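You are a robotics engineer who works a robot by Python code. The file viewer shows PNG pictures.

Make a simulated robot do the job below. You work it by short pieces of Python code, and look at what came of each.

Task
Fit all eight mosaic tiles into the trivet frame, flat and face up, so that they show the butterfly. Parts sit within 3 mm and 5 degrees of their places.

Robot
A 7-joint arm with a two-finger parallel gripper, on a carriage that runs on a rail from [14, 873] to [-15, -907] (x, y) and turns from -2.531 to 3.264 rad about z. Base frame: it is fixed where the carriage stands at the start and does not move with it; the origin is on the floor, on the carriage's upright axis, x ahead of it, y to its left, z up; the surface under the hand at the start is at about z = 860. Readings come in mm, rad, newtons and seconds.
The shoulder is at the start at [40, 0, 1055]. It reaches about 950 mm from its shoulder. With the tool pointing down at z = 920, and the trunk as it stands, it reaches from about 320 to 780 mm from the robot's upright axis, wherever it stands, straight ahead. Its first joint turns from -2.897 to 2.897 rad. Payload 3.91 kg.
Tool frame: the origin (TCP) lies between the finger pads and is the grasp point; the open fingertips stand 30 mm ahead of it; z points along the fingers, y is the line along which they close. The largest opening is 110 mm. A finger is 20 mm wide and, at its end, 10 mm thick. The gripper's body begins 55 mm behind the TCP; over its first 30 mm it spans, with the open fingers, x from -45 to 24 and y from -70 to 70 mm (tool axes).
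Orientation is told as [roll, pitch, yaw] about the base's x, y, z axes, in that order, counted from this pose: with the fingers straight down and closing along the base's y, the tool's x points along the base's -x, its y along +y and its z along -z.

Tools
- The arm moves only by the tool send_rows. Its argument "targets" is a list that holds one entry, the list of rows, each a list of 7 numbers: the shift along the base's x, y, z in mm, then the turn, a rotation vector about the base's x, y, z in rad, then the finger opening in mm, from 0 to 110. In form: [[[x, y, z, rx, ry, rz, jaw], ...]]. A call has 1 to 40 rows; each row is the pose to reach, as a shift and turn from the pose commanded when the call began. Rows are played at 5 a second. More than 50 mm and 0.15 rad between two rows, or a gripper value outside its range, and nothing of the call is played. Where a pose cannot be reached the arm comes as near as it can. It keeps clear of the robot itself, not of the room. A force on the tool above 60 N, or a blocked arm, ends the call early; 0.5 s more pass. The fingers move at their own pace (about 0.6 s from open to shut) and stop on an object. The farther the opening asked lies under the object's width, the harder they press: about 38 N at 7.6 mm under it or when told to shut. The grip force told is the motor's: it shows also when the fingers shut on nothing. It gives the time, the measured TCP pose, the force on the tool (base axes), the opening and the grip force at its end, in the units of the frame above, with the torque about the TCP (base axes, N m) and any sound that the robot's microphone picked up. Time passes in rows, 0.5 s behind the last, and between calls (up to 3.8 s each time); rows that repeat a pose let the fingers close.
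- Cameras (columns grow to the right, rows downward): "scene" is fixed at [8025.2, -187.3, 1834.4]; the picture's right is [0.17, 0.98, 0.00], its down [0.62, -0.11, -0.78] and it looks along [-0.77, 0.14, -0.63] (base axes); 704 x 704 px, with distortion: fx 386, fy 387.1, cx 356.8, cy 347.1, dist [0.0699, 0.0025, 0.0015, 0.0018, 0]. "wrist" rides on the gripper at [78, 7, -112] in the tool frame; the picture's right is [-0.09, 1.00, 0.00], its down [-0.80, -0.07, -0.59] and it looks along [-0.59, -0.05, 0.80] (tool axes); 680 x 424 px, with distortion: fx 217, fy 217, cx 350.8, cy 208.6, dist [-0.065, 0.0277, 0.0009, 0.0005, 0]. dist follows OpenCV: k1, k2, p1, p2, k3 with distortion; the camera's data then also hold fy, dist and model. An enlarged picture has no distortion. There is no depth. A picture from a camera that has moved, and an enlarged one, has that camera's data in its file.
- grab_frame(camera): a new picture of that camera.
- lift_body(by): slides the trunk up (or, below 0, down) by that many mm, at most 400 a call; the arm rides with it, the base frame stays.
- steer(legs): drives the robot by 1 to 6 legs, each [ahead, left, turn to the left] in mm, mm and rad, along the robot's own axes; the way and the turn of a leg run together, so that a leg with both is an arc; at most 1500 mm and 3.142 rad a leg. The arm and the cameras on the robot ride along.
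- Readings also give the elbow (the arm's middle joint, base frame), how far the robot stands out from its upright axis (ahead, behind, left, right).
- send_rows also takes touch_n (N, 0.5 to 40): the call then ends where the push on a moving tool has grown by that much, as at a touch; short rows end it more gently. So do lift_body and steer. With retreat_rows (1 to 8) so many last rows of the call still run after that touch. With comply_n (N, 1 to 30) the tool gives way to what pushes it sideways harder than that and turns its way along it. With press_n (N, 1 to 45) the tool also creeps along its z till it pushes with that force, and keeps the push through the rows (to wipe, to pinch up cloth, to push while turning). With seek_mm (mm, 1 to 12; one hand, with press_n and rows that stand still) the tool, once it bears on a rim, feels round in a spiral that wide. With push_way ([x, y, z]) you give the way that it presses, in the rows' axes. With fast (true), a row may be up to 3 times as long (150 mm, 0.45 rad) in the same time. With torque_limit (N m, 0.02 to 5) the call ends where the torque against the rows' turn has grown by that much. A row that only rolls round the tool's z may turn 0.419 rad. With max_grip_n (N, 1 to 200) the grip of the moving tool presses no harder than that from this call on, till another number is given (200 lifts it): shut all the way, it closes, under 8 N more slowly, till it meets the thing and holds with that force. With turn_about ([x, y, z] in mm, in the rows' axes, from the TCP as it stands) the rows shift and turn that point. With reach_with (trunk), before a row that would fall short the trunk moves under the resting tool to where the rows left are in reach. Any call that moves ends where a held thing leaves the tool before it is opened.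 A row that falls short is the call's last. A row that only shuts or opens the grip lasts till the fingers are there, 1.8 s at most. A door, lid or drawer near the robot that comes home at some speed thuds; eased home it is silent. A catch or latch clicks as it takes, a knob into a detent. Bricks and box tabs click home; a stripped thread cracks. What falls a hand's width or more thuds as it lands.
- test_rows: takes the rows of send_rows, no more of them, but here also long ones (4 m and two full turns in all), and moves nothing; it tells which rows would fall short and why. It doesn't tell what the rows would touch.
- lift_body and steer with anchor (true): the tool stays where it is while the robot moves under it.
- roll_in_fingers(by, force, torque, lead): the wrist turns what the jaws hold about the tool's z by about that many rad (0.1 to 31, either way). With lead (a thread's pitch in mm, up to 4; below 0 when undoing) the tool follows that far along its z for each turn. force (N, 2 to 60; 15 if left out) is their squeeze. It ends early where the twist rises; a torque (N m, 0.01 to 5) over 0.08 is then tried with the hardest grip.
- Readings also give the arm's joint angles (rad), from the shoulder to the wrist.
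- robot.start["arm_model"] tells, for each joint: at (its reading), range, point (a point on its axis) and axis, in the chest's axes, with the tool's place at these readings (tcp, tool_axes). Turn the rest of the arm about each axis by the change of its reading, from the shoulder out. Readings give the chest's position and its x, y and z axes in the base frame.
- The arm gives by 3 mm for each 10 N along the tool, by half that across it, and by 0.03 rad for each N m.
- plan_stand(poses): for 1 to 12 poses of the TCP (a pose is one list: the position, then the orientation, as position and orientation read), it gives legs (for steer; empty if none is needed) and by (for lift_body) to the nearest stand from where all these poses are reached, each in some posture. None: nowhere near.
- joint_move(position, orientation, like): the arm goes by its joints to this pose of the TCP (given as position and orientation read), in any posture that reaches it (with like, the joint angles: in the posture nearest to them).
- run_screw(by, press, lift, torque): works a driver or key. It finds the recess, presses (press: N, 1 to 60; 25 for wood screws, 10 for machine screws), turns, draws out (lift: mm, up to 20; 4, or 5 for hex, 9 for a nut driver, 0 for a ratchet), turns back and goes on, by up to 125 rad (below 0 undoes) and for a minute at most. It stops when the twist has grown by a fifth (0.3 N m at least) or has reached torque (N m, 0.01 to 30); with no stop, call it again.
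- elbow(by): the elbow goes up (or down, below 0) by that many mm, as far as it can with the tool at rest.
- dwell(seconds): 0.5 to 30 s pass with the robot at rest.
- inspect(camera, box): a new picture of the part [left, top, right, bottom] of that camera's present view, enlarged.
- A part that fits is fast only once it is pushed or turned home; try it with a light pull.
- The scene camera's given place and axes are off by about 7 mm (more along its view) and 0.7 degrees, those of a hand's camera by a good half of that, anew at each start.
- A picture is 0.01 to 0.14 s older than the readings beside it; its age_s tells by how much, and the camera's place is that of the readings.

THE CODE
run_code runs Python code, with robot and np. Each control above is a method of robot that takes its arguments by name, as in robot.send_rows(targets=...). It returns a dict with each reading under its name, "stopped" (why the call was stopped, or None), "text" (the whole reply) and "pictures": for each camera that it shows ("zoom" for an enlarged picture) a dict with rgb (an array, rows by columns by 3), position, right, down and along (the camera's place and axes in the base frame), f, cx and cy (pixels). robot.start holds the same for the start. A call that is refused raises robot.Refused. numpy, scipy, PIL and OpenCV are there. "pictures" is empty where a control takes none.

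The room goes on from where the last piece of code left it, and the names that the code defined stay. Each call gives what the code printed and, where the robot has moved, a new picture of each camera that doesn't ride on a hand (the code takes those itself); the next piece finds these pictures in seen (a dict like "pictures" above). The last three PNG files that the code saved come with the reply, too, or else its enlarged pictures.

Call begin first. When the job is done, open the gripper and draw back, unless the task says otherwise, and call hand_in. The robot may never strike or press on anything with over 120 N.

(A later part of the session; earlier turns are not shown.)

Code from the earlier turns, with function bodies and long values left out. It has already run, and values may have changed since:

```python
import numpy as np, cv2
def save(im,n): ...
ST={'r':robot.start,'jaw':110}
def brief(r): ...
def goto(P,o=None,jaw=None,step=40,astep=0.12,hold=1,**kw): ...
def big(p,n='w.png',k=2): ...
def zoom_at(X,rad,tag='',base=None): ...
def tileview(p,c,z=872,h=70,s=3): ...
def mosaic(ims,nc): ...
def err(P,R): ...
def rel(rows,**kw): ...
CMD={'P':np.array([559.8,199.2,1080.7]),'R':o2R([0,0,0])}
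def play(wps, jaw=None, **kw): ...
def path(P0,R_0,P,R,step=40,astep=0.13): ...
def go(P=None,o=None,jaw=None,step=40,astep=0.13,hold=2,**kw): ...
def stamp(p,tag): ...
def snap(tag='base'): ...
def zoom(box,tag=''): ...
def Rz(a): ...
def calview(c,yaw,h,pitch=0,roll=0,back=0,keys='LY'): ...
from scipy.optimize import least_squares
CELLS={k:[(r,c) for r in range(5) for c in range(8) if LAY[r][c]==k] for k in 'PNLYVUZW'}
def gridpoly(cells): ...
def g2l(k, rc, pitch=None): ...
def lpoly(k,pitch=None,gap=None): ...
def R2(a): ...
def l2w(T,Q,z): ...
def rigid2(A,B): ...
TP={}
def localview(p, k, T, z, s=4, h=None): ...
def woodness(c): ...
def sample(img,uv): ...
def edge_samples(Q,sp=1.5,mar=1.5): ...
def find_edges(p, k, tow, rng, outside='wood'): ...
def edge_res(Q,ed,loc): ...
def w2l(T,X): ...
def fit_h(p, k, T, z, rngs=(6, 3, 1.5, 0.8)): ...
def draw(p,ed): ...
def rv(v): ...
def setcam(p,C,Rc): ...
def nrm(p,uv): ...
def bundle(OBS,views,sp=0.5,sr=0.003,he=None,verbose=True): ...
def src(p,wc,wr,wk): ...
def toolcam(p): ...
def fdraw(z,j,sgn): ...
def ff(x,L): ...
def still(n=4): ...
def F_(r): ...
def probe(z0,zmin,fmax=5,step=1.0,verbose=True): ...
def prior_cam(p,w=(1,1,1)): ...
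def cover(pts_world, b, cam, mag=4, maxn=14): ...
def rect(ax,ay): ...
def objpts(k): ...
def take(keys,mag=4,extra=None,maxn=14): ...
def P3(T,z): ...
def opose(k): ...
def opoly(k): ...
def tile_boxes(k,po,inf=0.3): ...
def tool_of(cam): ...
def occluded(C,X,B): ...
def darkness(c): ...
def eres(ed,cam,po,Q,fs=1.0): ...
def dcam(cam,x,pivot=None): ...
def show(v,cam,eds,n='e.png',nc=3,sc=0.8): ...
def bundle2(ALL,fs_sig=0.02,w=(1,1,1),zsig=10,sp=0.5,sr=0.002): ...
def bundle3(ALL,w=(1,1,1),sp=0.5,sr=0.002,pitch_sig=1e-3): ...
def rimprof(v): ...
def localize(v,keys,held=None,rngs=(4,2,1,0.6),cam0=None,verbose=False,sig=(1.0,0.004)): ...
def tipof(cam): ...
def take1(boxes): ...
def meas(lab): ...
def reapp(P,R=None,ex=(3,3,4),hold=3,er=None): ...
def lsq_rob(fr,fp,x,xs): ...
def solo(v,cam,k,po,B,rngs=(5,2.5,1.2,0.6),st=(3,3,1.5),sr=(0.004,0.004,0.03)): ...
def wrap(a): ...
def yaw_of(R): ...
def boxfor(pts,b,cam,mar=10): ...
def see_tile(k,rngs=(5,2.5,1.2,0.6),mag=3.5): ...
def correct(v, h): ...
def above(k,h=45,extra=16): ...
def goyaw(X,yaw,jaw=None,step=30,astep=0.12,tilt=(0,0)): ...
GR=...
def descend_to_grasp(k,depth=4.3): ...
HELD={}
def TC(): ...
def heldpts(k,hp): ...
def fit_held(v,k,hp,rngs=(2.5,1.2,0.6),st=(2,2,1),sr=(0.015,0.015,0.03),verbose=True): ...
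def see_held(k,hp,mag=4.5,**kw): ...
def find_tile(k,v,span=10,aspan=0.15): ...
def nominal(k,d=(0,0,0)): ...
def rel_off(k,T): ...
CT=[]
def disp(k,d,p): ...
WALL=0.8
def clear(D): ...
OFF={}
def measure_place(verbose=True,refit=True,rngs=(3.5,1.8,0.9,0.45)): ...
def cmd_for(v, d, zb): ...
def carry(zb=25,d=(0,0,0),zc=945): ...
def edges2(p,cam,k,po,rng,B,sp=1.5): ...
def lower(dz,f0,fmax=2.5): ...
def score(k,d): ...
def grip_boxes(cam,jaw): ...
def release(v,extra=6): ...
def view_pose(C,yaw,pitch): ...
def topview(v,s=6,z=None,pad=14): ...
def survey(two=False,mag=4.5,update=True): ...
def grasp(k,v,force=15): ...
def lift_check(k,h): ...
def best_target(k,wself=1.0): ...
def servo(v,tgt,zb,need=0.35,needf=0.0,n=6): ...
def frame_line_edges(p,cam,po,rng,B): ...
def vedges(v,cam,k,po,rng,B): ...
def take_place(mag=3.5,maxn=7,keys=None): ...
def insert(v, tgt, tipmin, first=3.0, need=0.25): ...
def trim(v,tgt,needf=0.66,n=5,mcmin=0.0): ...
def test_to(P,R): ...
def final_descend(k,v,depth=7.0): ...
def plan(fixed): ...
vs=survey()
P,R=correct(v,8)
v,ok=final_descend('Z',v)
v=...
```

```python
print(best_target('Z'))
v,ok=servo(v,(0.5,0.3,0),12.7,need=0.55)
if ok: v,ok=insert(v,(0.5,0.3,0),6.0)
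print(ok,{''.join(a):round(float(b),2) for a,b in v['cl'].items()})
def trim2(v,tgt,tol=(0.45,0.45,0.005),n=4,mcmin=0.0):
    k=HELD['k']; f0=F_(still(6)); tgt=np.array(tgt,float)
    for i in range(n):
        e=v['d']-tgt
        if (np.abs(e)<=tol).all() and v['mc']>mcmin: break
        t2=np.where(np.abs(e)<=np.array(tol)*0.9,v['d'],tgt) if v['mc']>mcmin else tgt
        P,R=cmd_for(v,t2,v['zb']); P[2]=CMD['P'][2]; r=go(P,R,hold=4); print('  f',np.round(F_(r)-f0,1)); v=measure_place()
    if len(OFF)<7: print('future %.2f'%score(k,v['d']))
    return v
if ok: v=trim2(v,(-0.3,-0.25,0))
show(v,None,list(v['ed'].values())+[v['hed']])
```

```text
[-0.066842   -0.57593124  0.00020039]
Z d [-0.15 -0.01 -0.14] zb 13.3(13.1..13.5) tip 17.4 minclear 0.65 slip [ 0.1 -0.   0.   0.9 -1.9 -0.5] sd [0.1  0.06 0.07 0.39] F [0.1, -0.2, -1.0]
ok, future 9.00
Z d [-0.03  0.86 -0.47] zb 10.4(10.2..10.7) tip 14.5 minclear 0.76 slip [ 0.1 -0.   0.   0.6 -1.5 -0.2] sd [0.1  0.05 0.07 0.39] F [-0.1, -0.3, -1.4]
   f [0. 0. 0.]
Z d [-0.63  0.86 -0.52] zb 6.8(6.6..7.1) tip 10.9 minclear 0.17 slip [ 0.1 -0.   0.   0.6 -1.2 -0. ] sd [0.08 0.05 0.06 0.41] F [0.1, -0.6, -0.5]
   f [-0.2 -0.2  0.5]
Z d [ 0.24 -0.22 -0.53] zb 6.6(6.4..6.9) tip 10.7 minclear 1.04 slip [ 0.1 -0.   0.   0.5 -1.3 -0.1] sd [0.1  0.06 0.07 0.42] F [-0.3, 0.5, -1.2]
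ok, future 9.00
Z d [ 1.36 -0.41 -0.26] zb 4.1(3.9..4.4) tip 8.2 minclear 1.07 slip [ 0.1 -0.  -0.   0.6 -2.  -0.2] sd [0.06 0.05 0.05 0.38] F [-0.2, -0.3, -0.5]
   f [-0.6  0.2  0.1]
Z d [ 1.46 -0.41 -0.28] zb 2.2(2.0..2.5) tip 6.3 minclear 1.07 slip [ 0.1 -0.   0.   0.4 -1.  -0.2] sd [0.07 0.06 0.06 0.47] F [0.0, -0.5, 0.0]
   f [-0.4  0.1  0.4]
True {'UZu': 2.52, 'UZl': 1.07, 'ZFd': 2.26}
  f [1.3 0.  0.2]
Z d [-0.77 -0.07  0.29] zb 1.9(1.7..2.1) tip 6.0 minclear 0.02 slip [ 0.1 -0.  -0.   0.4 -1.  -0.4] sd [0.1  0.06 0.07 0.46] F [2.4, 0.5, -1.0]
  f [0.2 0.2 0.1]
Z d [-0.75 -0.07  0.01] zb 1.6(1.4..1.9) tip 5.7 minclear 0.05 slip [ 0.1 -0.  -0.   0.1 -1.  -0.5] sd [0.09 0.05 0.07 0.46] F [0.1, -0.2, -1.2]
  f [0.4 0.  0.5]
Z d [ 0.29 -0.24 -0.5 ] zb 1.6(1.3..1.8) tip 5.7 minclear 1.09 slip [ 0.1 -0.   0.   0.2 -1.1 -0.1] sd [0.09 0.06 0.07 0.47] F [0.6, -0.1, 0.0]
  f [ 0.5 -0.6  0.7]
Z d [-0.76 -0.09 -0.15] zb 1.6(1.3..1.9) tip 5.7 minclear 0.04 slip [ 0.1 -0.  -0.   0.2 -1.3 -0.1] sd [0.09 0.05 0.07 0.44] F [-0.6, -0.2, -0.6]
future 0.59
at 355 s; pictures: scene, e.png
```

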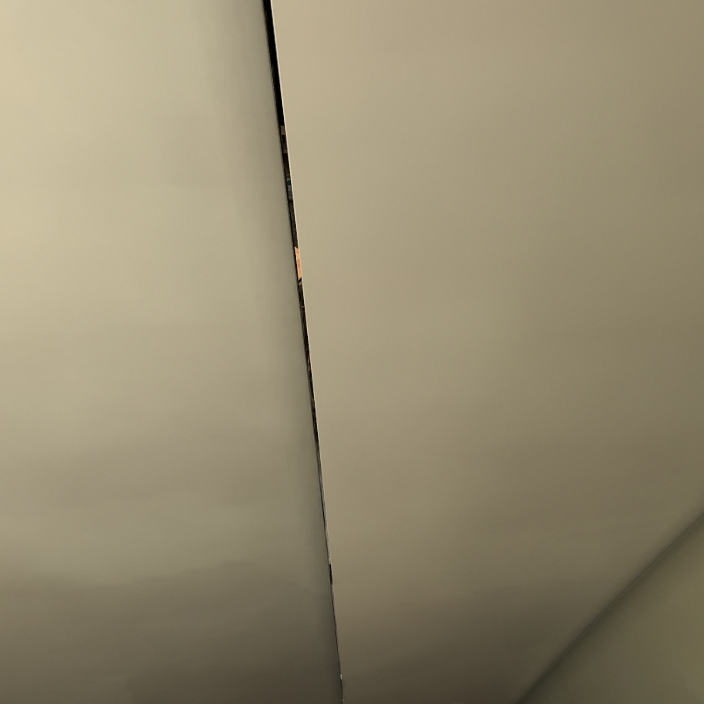

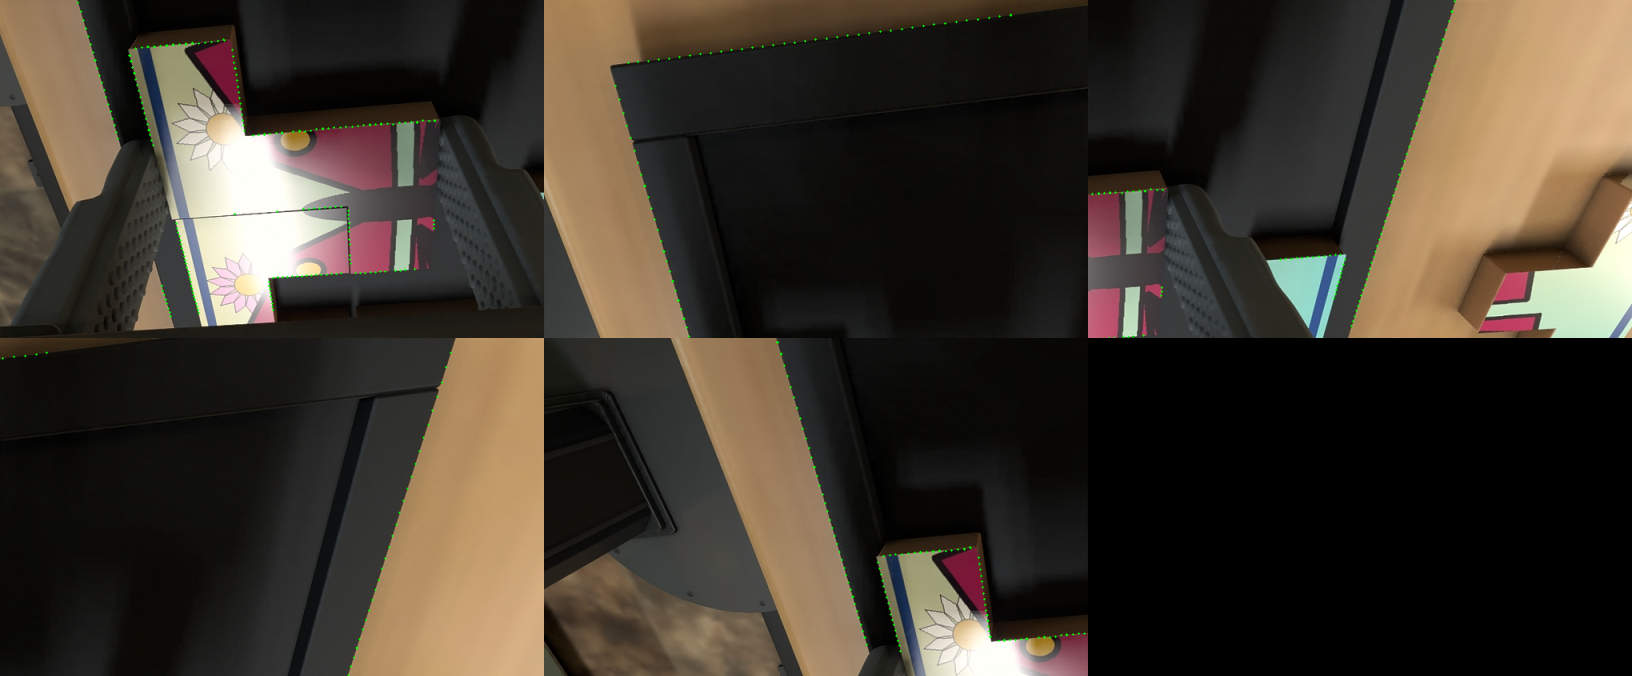

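```python
release(v); vs=survey(); save(topview(vs[0]),'top.png')
go([620,300,985],[0,0,0],jaw=66)
TP['W']=TP['W']+[0,-3,0]
above('W',h=40,extra=14); print(ST['r']['joint angles'])
v=see_tile('W'); P,R=correct(v,8); go(P,R,step=10)
v=see_tile('W',rngs=(3,1.5,0.8,0.6)); big(v['b']); show(v,v['cam'],v['ed'].values(),sc=1.0)
```

```text
{'t': 357.1, 'pos': [429.7, 240.4, 905.9], 'o': [-0.001, 0.0, -1.603], 'F': [-0.8, -0.1, 0.3], 'T': [0.0, 0.01, 0.02], 'w': 80.1, 'g': 0.0, 'stop': None} []
{'F': (534, 534, 0.023)} dx [ 0.55  0.16 -0.21  0.6   0.74  0.32] sd [0.14 0.19 0.06 1.08 0.93 0.26]
L n 289 289 rms 0.046 d [ 0.43 -0.67  2.73] moved [-0.    0.    0.04] top-rim 6.35 tilt [ 1.1 -0.7] gb 0.001 sd [0.2  4.12 4.96]
N n 374 374 rms 0.025 d [ 0.87 -0.78 -1.97] moved [-0.01 -0.01 -0.03] top-rim 6.05 tilt [0.6 3.8] gb 0.007 sd [0.33 5.29 4.46]
U n 483 483 rms 0.024 d [-0.53 -0.88 -4.25] moved [-0.   -0.    0.12] top-rim 6.16 tilt [-4.8  2.8] gb 0.002 sd [0.2  4.09 6.1 ]
Z n 371 371 rms 0.033 d [-0.72 -0.25 -1.56] moved [ 0.04 -0.17 -1.4 ] top-rim 6.21 tilt [-2.2 -4.2] gb -0.005 sd [0.21 8.08 6.79]
future clearance 0.60
{'LFu': 0.26, 'LNd': 0.19, 'LFr': 0.04, 'LNl': 0.52, 'NUd': 2.21, 'NFr': -0.03, 'UZu': 0.33, 'UZl': 1.28, 'NUl': 0.49, 'ZFd': 0.07, 'UFd': 0.12, 'NFd': 1.63}
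[-0.344, 1.047, -0.225, 0.829, 0.201, 1.281, 1.628]
W n 136 134 rms 0.063 T [715.647 401.214  -3.022] z 870.80 tip-local [ 0.57 -0.17 40.18] dyaw -0.0044 tilt [-0.0006  0.0003] sdz 0.43
W n 145 143 rms 0.058 T [715.636 401.446  -3.02 ] z 871.13 tip-local [0.71 1.8  8.05] dyaw -0.0034 tilt [-0.0002 -0.    ] sdz 0.36
at 371 s; pictures: scene, top.png, w.png, e.png
```

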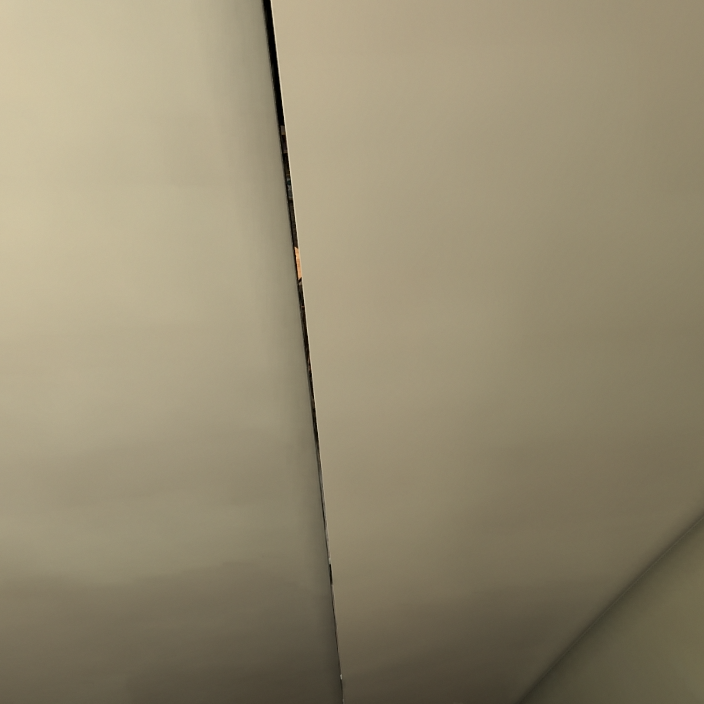

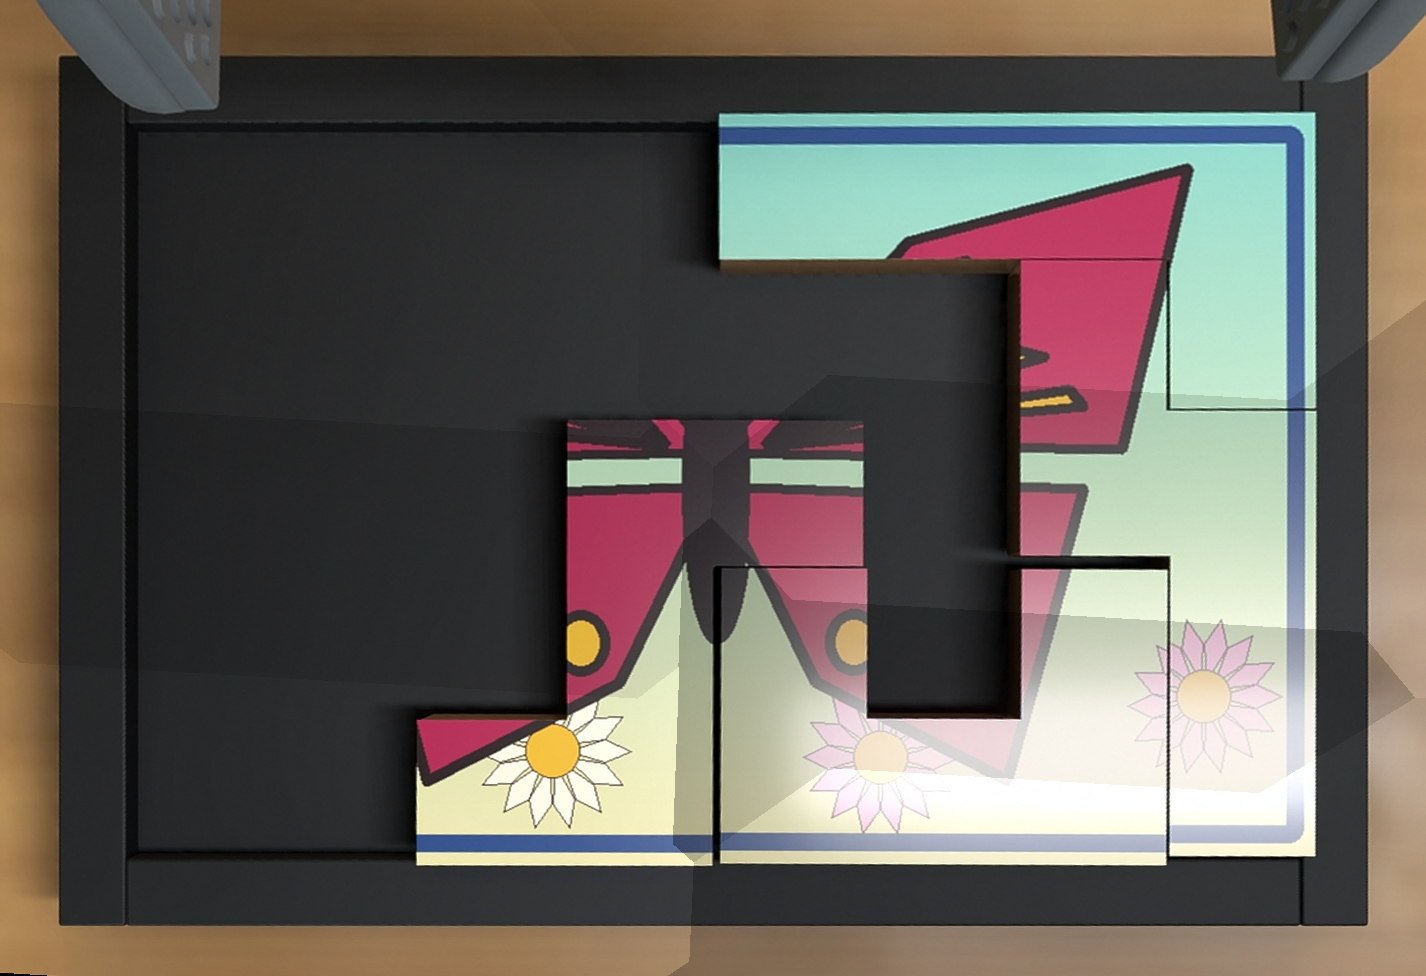

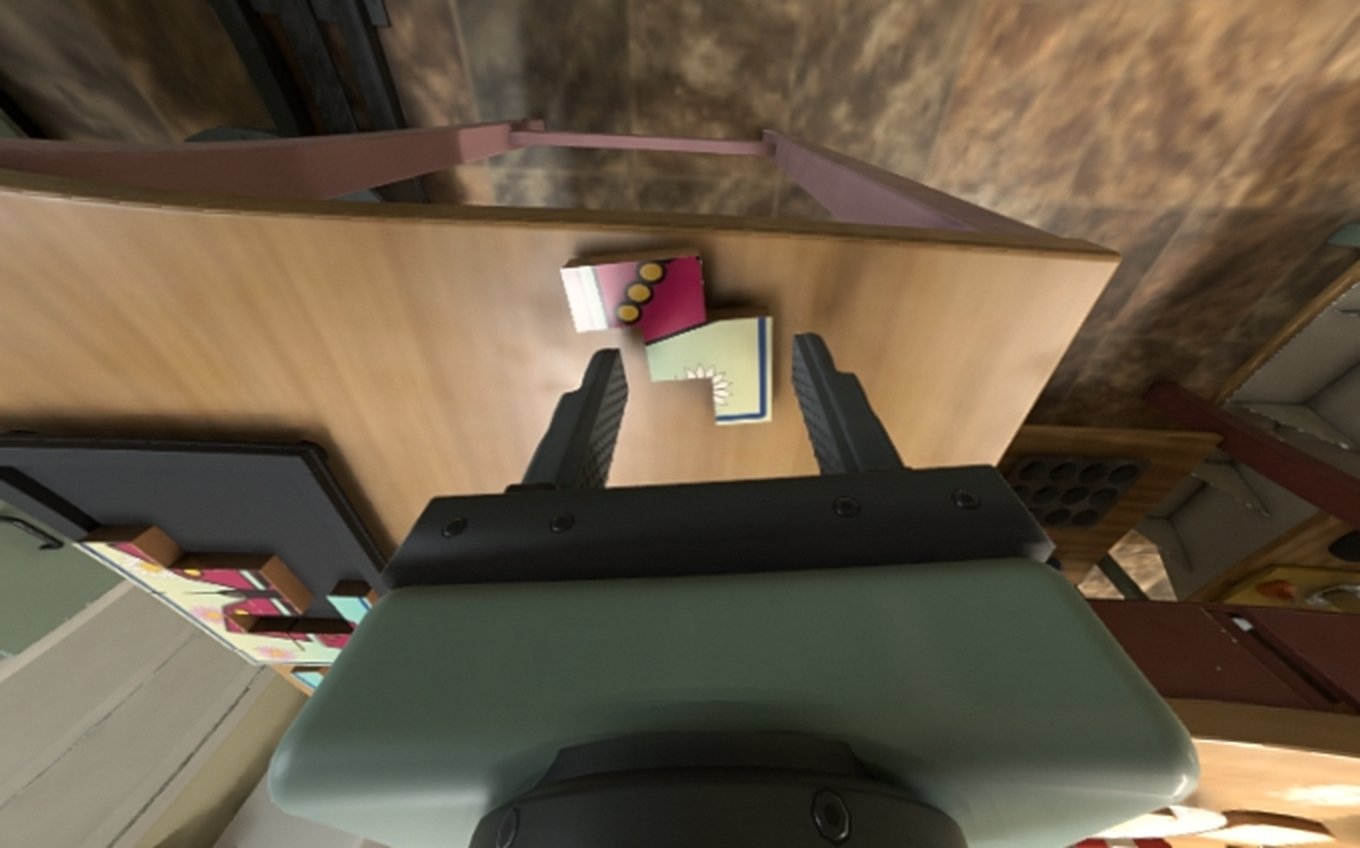

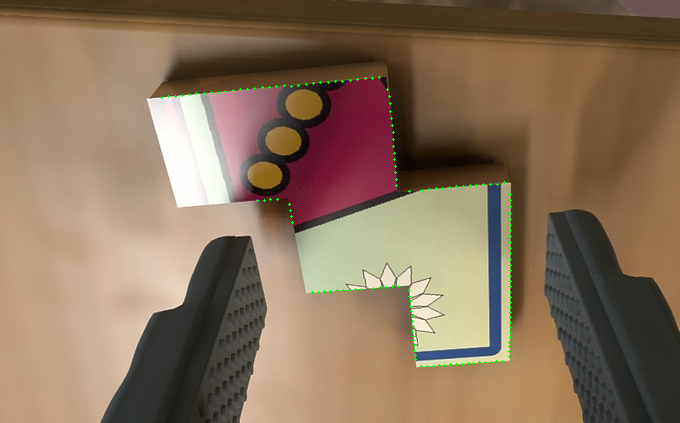

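```python
GR['W']=((4,1.48),np.pi/2,49.3); v=see_tile('W',rngs=(3,1.5,0.8,0.6))
v,ok=final_descend('W',v)
if ok:
    h,vv=grasp('W',v); h,vv=lift_check('W',h); show(vv,None,[vv['hed']],n='h.png',sc=1.0)
    if h is not None:
        go(CMD['P']+[-50,-50,8],step=15)
        r=carry(20); print(brief(r))
        v=measure_place(verbose=2); show(v,None,list(v['ed'].values())+[v['hed']])
```

```text
W n 144 141 rms 0.057 T [715.636 401.447  -3.02 ] z 871.13 tip-local [0.71 1.3  8.05] dyaw -0.0033 tilt [-0.0002  0.    ] sdz 0.36
W n 150 145 rms 0.062 T [715.371 401.962  -3.019] z 870.92 tip-local [ 0.01 -1.21 -7.62] dyaw -0.0044 tilt [ 0.0005 -0.0002] sdz 0.34
  F [0.0, 0.0, 0.6]
W n 146 140 rms 0.050 T [715.165 400.825  -3.018] z 871.07 tip-local [-0.5  -0.57 -6.65] dyaw -0.0043 tilt [ 0.0005 -0.0004] sdz 0.32
  F [0.7, -0.2, -0.2]
{'t': 376.8, 'pos': [723.2, 396.9, 894.2], 'o': [-0.001, -0.003, -1.45], 'F': [-0.3, 0.0, 0.1], 'T': [0.01, 0.03, -0.03], 'w': 49.0, 'g': 15.4, 'stop': None}
held W n 183 177 rms 0.051 tip-local [ 0.03 -0.69 -6.82] normal [-0.0008 -0.0014] dyaw 0.0010 gapbias 0.006 sd [0.12 0.06 0.22 2.6  2.36 1.61] w 49.0
{'t': 380.3, 'pos': [724.1, 397.3, 907.7], 'o': [-0.001, -0.003, -1.45], 'F': [-0.8, -1.1, -0.8], 'T': [-0.01, -0.01, 0.01], 'w': 49.0, 'g': 15.0, 'stop': None}
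held W n 180 173 rms 0.044 tip-local [ 0.03 -0.68 -6.84] normal [-0.0007 -0.0025] dyaw 0.0004 gapbias 0.010 sd [0.12 0.05 0.22 3.13 2.75 1.52] w 49.0
{'t': 391.5, 'pos': [418.5, 292.7, 925.9], 'o': [0.004, 0.003, 1.547], 'F': [0.0, -0.8, 0.1], 'T': [0.0, 0.01, -0.02], 'w': 49.0, 'g': 14.8, 'stop': None}
{'F': (223, 223, 0.041), 'L': (112, 112, 0.057), 'U': (123, 123, 0.023), 'Z': (232, 229, 0.044)} dx [-0.41  0.14 -0.49  0.73  0.7  -0.84] sd [0.05 0.04 0.08 0.68 0.8  0.35]
W d [-0.7   0.3   0.57] zb 19.6(19.4..19.9) tip 23.9 minclear 0.07 slip [ 0.  -0.   0.  -0.1  0.7 -0.1] sd [0.05 0.04 0.08 0.35] F [0.0, -0.8, 0.1]
at 392 s; pictures: scene, h.png, e.png
```

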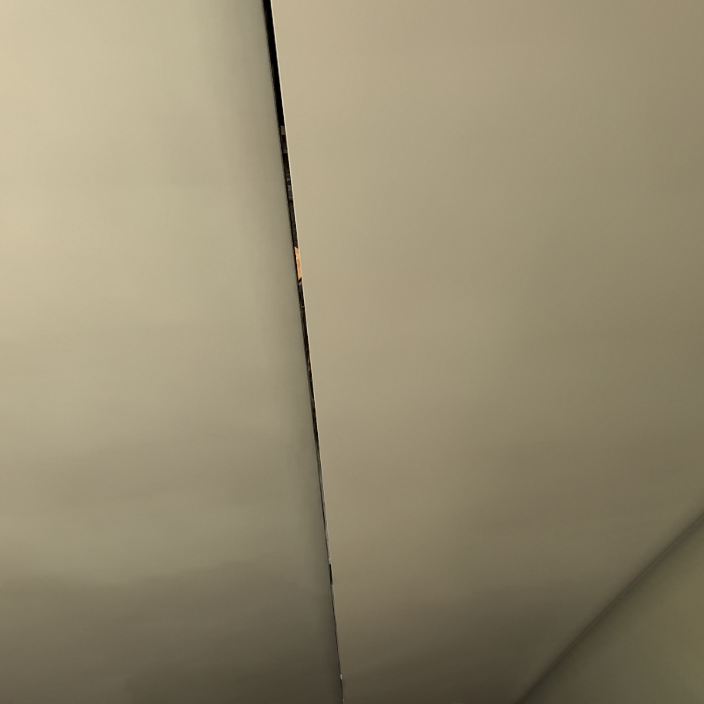

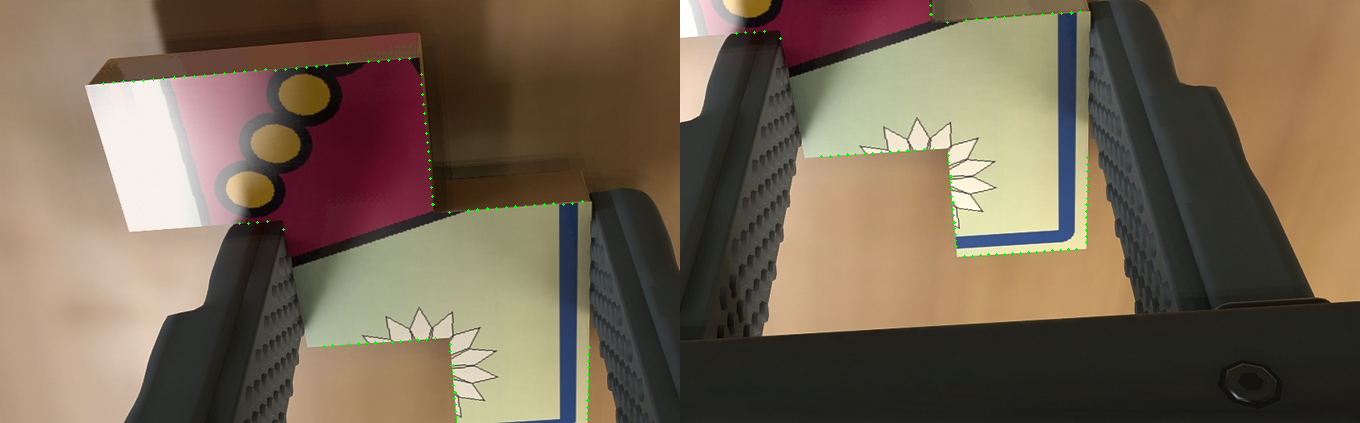

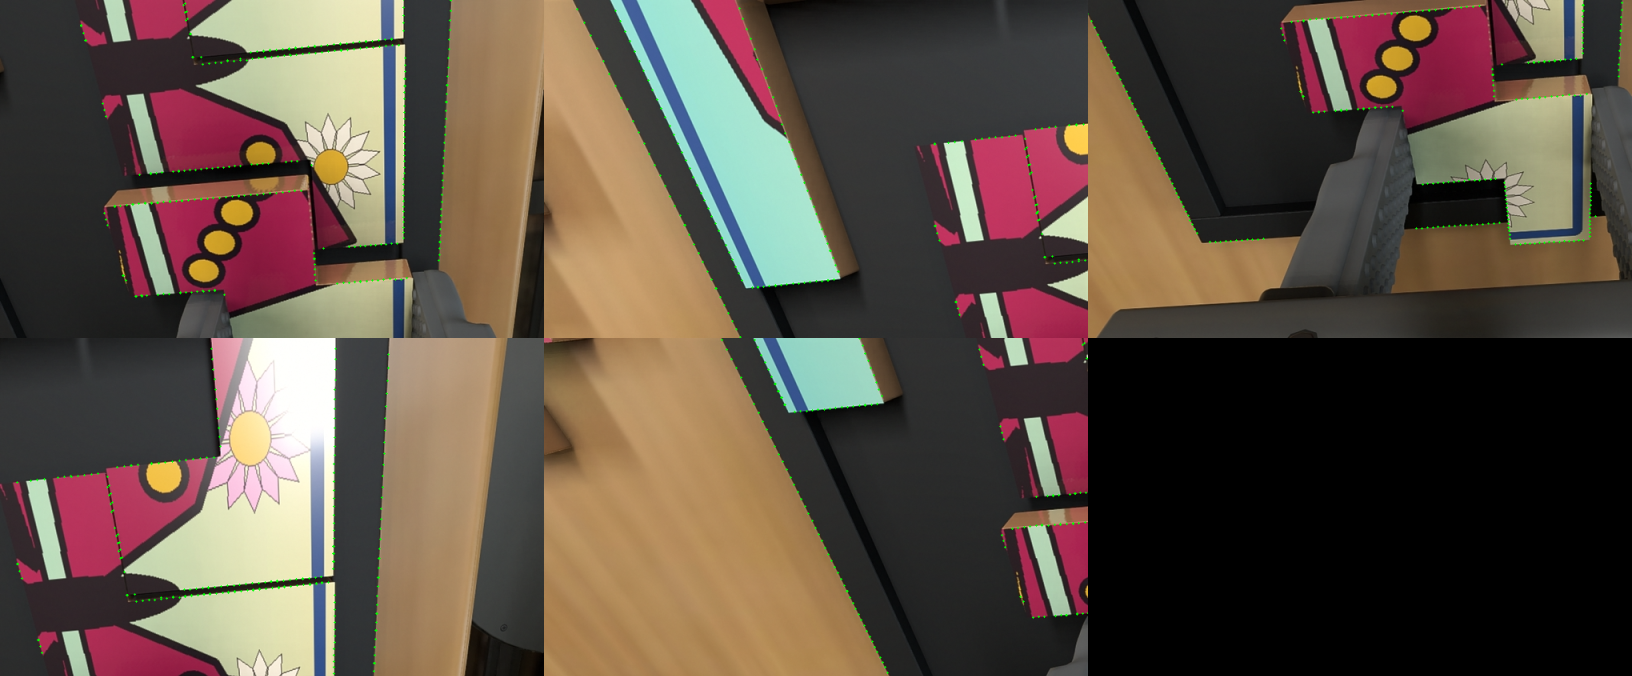

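```python
print(best_target('W'))
v,ok=servo(v,(0.5,-0.05,0),12.7,need=0.45)
if ok: v,ok=insert(v,(0.5,-0.05,0),6.0)
print(ok,{''.join(a):round(float(b),2) for a,b in v['cl'].items()})
if ok: v=trim2(v,(-0.35,-0.3,0),tol=(0.5,0.5,0.005),mcmin=-0.05)
show(v,None,list(v['ed'].values())+[v['hed']])
```

```text
[-0.08395094 -0.12748674 -0.00144858]
W d [0.09 0.13 0.14] zb 12.8(12.6..13.0) tip 17.0 minclear 0.67 slip [ 0.  -0.  -0.   0.3  0.2 -0.1] sd [0.05 0.04 0.07 0.36] F [-0.2, 0.9, -1.4]
ok, future 9.00
W d [0.3 0.1 0.3] zb 9.3(9.2..9.6) tip 13.5 minclear 0.70 slip [ 0.1 -0.  -0.   0.4 -0.1 -0.2] sd [0.05 0.03 0.07 0.37] F [0.2, 0.3, -0.7]
   f [-0.1 -0.2  0.5]
W d [ 0.33 -0.37  0.17] zb 6.8(6.6..7.0) tip 10.9 minclear 0.52 slip [ 0.1 -0.  -0.1  0.2 -0.8 -0.2] sd [0.04 0.03 0.07 0.35] F [-0.6, 0.2, -0.8]
   f [0.2 0.2 0.3]
W d [ 0.16 -0.39  0.36] zb 3.5(3.3..3.7) tip 7.6 minclear 0.50 slip [ 0.1 -0.  -0.1  0.5 -1.3 -0.3] sd [0.04 0.03 0.05 0.35] F [0.3, -0.3, -0.4]
   f [-0.3  0.   0.1]
W d [ 0.23 -0.34  0.48] zb 1.8(1.6..2.0) tip 5.9 minclear 0.55 slip [ 0.2 -0.  -0.1  0.7 -1.6 -0.4] sd [0.04 0.03 0.05 0.35] F [0.2, 0.2, -0.3]
   f [ 0.1 -0.1  0.2]
True {'WZr': 0.55, 'WZd': 1.6, 'WFd': 1.01, 'WFl': 1.14}
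  f [ 0.  -0.3 -0.2]
W d [ 0.26 -0.35  0.42] zb 1.9(1.6..2.0) tip 5.9 minclear 0.54 slip [ 0.2 -0.  -0.1  0.6 -1.6 -0.4] sd [0.04 0.03 0.05 0.34] F [0.2, 0.3, -0.6]
  f [-0.  -0.1  0.2]
W d [-0.73 -0.16  0.81] zb 1.7(1.5..1.9) tip 5.8 minclear 0.03 slip [ 0.2 -0.  -0.1  0.5 -1.8 -0.6] sd [0.04 0.03 0.05 0.34] F [-0.4, -0.7, -1.2]
future 0.60
at 403 s; pictures: scene, e.png
```

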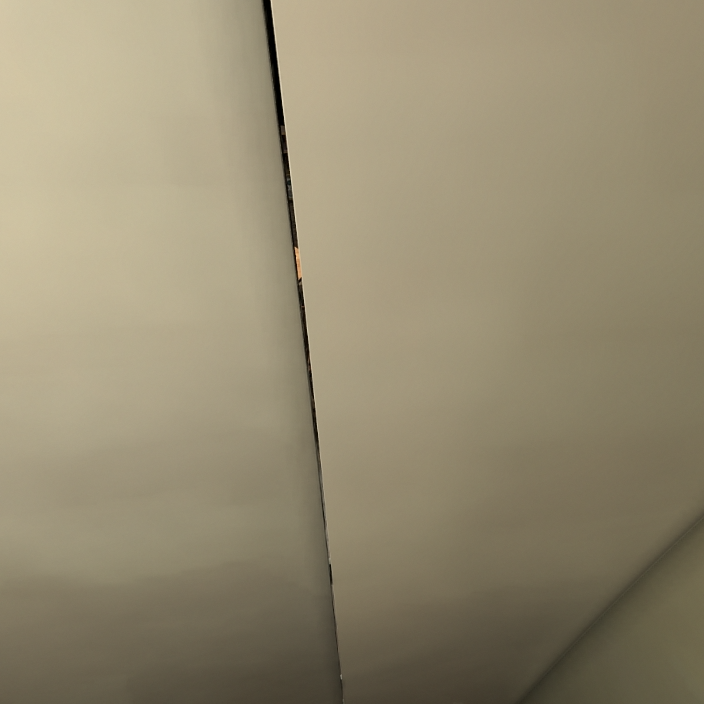

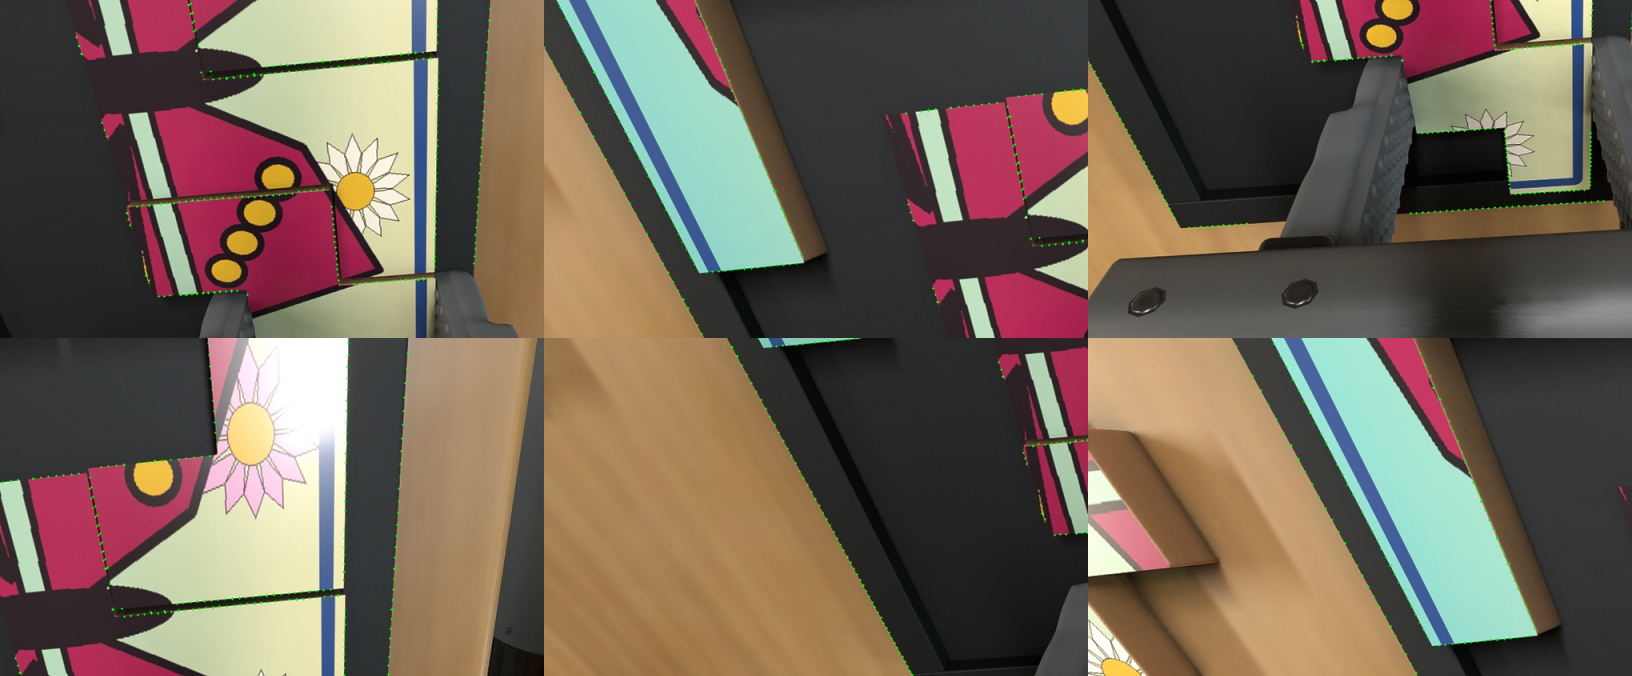

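```python
release(v); vs=survey(); save(topview(vs[0]),'top.png')
go([560,200,985],[0,0,0],jaw=40)
GR['Y']=((1.48,0.5),0,24.3)
above('Y',h=40,extra=14); print(ST['r']['joint angles'])
v=see_tile('Y'); P,R=correct(v,8); go(P,R,step=10)
v=see_tile('Y',rngs=(3,1.5,0.8,0.6)); show(v,v['cam'],v['ed'].values(),sc=1.0)
```

```text
{'t': 404.2, 'pos': [418.1, 292.8, 906.4], 'o': [0.006, 0.003, 1.547], 'F': [0.0, 0.5, -0.1], 'T': [-0.04, 0.0, -0.02], 'w': 54.9, 'g': 0.1, 'stop': None} []
{'F': (542, 542, 0.024)} dx [ 0.07  0.34 -0.22  0.15  1.25 -0.39] sd [0.14 0.2  0.06 1.11 0.94 0.26]
L n 277 277 rms 0.044 d [ 0.43 -0.67  2.77] moved [-0.    0.    0.04] top-rim 6.37 tilt [ 0.7 -0.9] gb 0.001 sd [0.21 4.06 4.92]
N n 376 376 rms 0.025 d [ 0.89 -0.78 -1.96] moved [0.02 0.   0.01] top-rim 6.19 tilt [-0.2  2.2] gb 0.007 sd [0.37 5.87 4.65]
U n 480 480 rms 0.026 d [-0.53 -0.88 -4.24] moved [ 0.   -0.    0.01] top-rim 6.18 tilt [-4.4  2.9] gb 0.003 sd [0.2  4.09 6.38]
Z n 379 379 rms 0.032 d [-0.73 -0.29 -1.06] moved [-0.01 -0.03  0.49] top-rim 6.23 tilt [-2.1 -5.1] gb 0.007 sd [0.2  7.52 6.79]
W n 267 266 rms 0.030 d [-0.64 -0.14 -0.69] moved [ 0.1   0.03 -1.5 ] top-rim 6.30 tilt [-3.  -2.5] gb 0.006 sd [0.34 5.05 6.73]
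future clearance 0.59
{'LFu': 0.26, 'LNd': 0.17, 'LFr': 0.04, 'LNl': 0.52, 'WZr': 0.83, 'NUd': 2.22, 'NFr': -0.03, 'WZd': 0.74, 'UZu': 0.33, 'UZl': 1.24, 'NUl': 0.48, 'WFd': 0.16, 'WFl': 0.92, 'ZFd': 0.06, 'UFd': 0.12, 'NFd': 1.64}
[-0.056, 0.654, -0.213, 1.581, 0.162, 0.92, 1.384]
Y n 183 182 rms 0.024 T [604.798 183.044  -1.595] z 871.00 tip-local [-0.09 -0.65 40.18] dyaw -0.0000 tilt [-0.0003  0.    ] sdz 0.34
Y n 181 181 rms 0.023 T [605.155 183.078  -1.595] z 870.66 tip-local [-0.29 -1.39  7.29] dyaw 0.0002 tilt [0.0002 0.0003] sdz 0.29
at 417 s; pictures: scene, top.png, e.png
```

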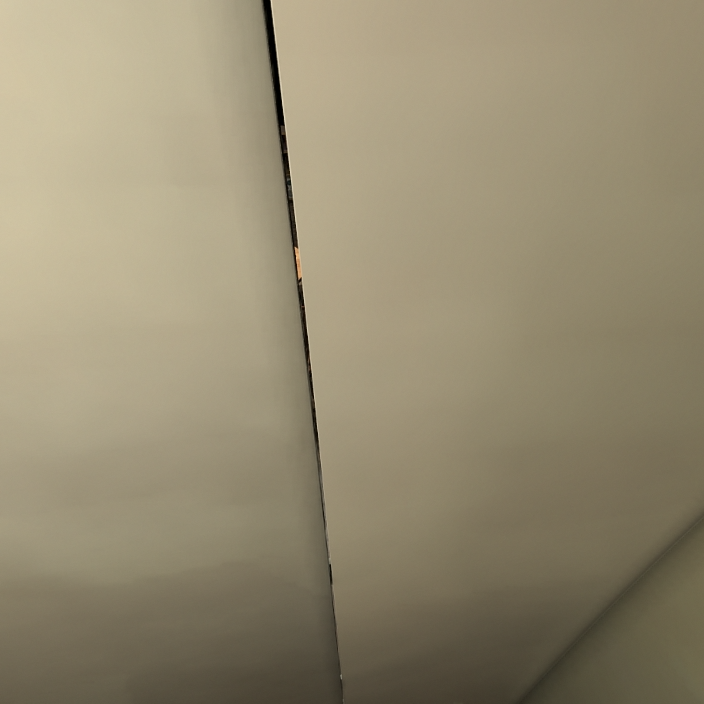

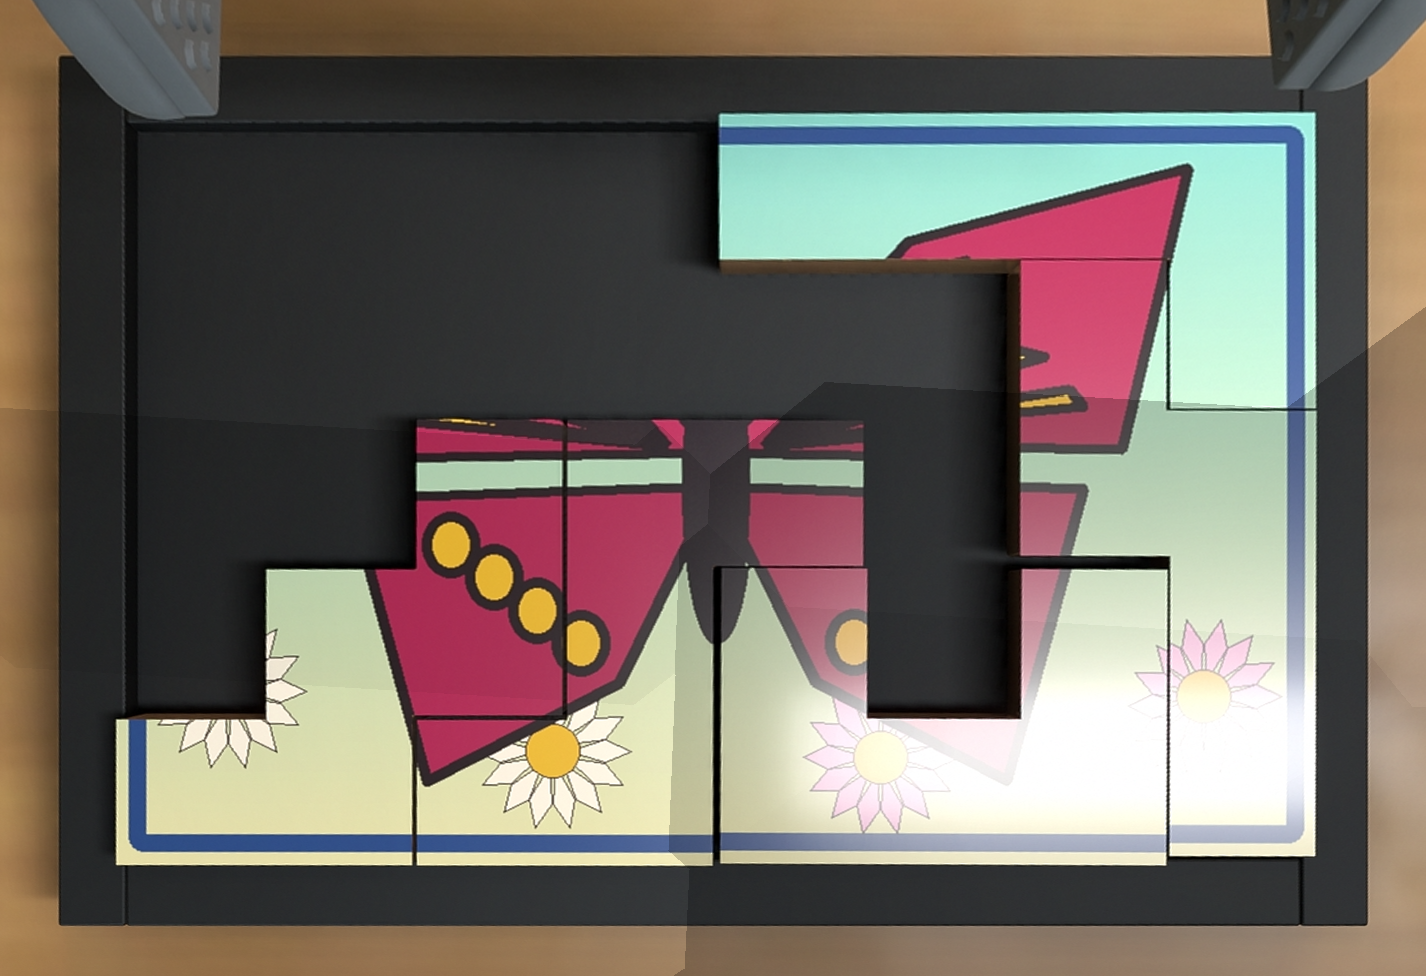

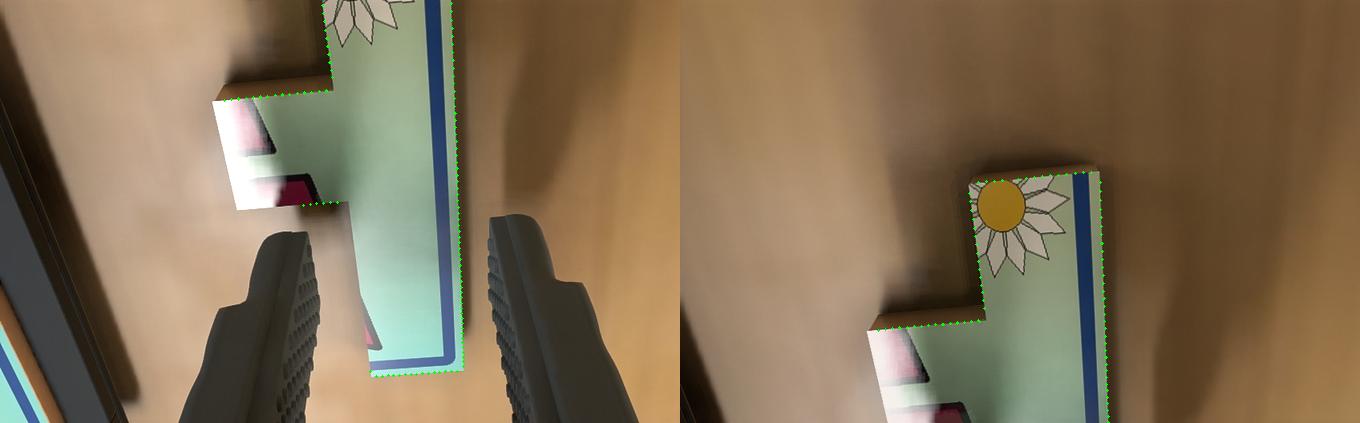

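```python
v,ok=final_descend('Y',v,depth=7.2)
if ok:
    h,vv=grasp('Y',v); h,vv=lift_check('Y',h)
    if h is not None:
        r=carry(20); print(brief(r))
        v=measure_place(verbose=2); show(v,None,list(v['ed'].values())+[v['hed']])
```

```text
Y n 180 180 rms 0.031 T [605.548 182.98   -1.595] z 871.44 tip-local [-0.14  0.6  -7.9 ] dyaw -0.0000 tilt [-0.0003  0.0002] sdz 0.28
  F [0.1, 0.5, -0.8]
Y n 177 176 rms 0.022 T [605.638 183.048  -1.595] z 871.09 tip-local [-0.1   0.62 -6.89] dyaw 0.0001 tilt [-0.0003  0.0002] sdz 0.28
  F [0.4, -0.3, -0.9]
{'t': 423.2, 'pos': [611.5, 166.9, 893.7], 'o': [0.004, 0.001, -1.594], 'F': [-0.7, -0.3, 0.0], 'T': [0.03, 0.0, -0.02], 'w': 23.5, 'g': 15.0, 'stop': None}
held Y n 116 115 rms 0.020 tip-local [-0.15 -0.01 -7.02] normal [0.0008 0.003 ] dyaw -0.0028 gapbias -0.001 sd [0.09 0.05 0.2  2.86 2.23 1.71] w 23.5
{'t': 426.7, 'pos': [610.1, 166.9, 908.1], 'o': [0.004, -0.001, -1.594], 'F': [-0.5, 0.8, -1.6], 'T': [-0.02, 0.02, -0.03], 'w': 23.5, 'g': 14.5, 'stop': None}
held Y n 114 112 rms 0.023 tip-local [-0.15 -0.01 -7.02] normal [0.0013 0.003 ] dyaw -0.0028 gapbias 0.003 sd [0.1  0.04 0.21 3.74 2.56 1.35] w 23.5
{'t': 433.0, 'pos': [479.7, 316.0, 924.3], 'o': [0.004, 0.002, -0.031], 'F': [0.3, 1.1, -0.6], 'T': [0.01, -0.02, 0.03], 'w': 23.5, 'g': 15.2, 'stop': None}
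{'F': (475, 475, 0.064), 'L': (248, 241, 0.088), 'N': (256, 246, 0.084), 'U': (384, 381, 0.061), 'Z': (408, 408, 0.037), 'W': (305, 300, 0.044)} dx [ 0.46  0.29  0.26  0.61 -0.11 -1.76] sd [0.03 0.02 0.05 0.3  0.37 0.18]
Y d [-1.27  0.81 -4.18] zb 19.7(19.5..19.7) tip 23.6 minclear -0.20 slip [ 0.1 -0.  -0.1  1.2  1.8  0.7] sd [0.03 0.02 0.05 0.18] F [0.3, 1.1, -0.6]
at 433 s; pictures: scene, e.png
```

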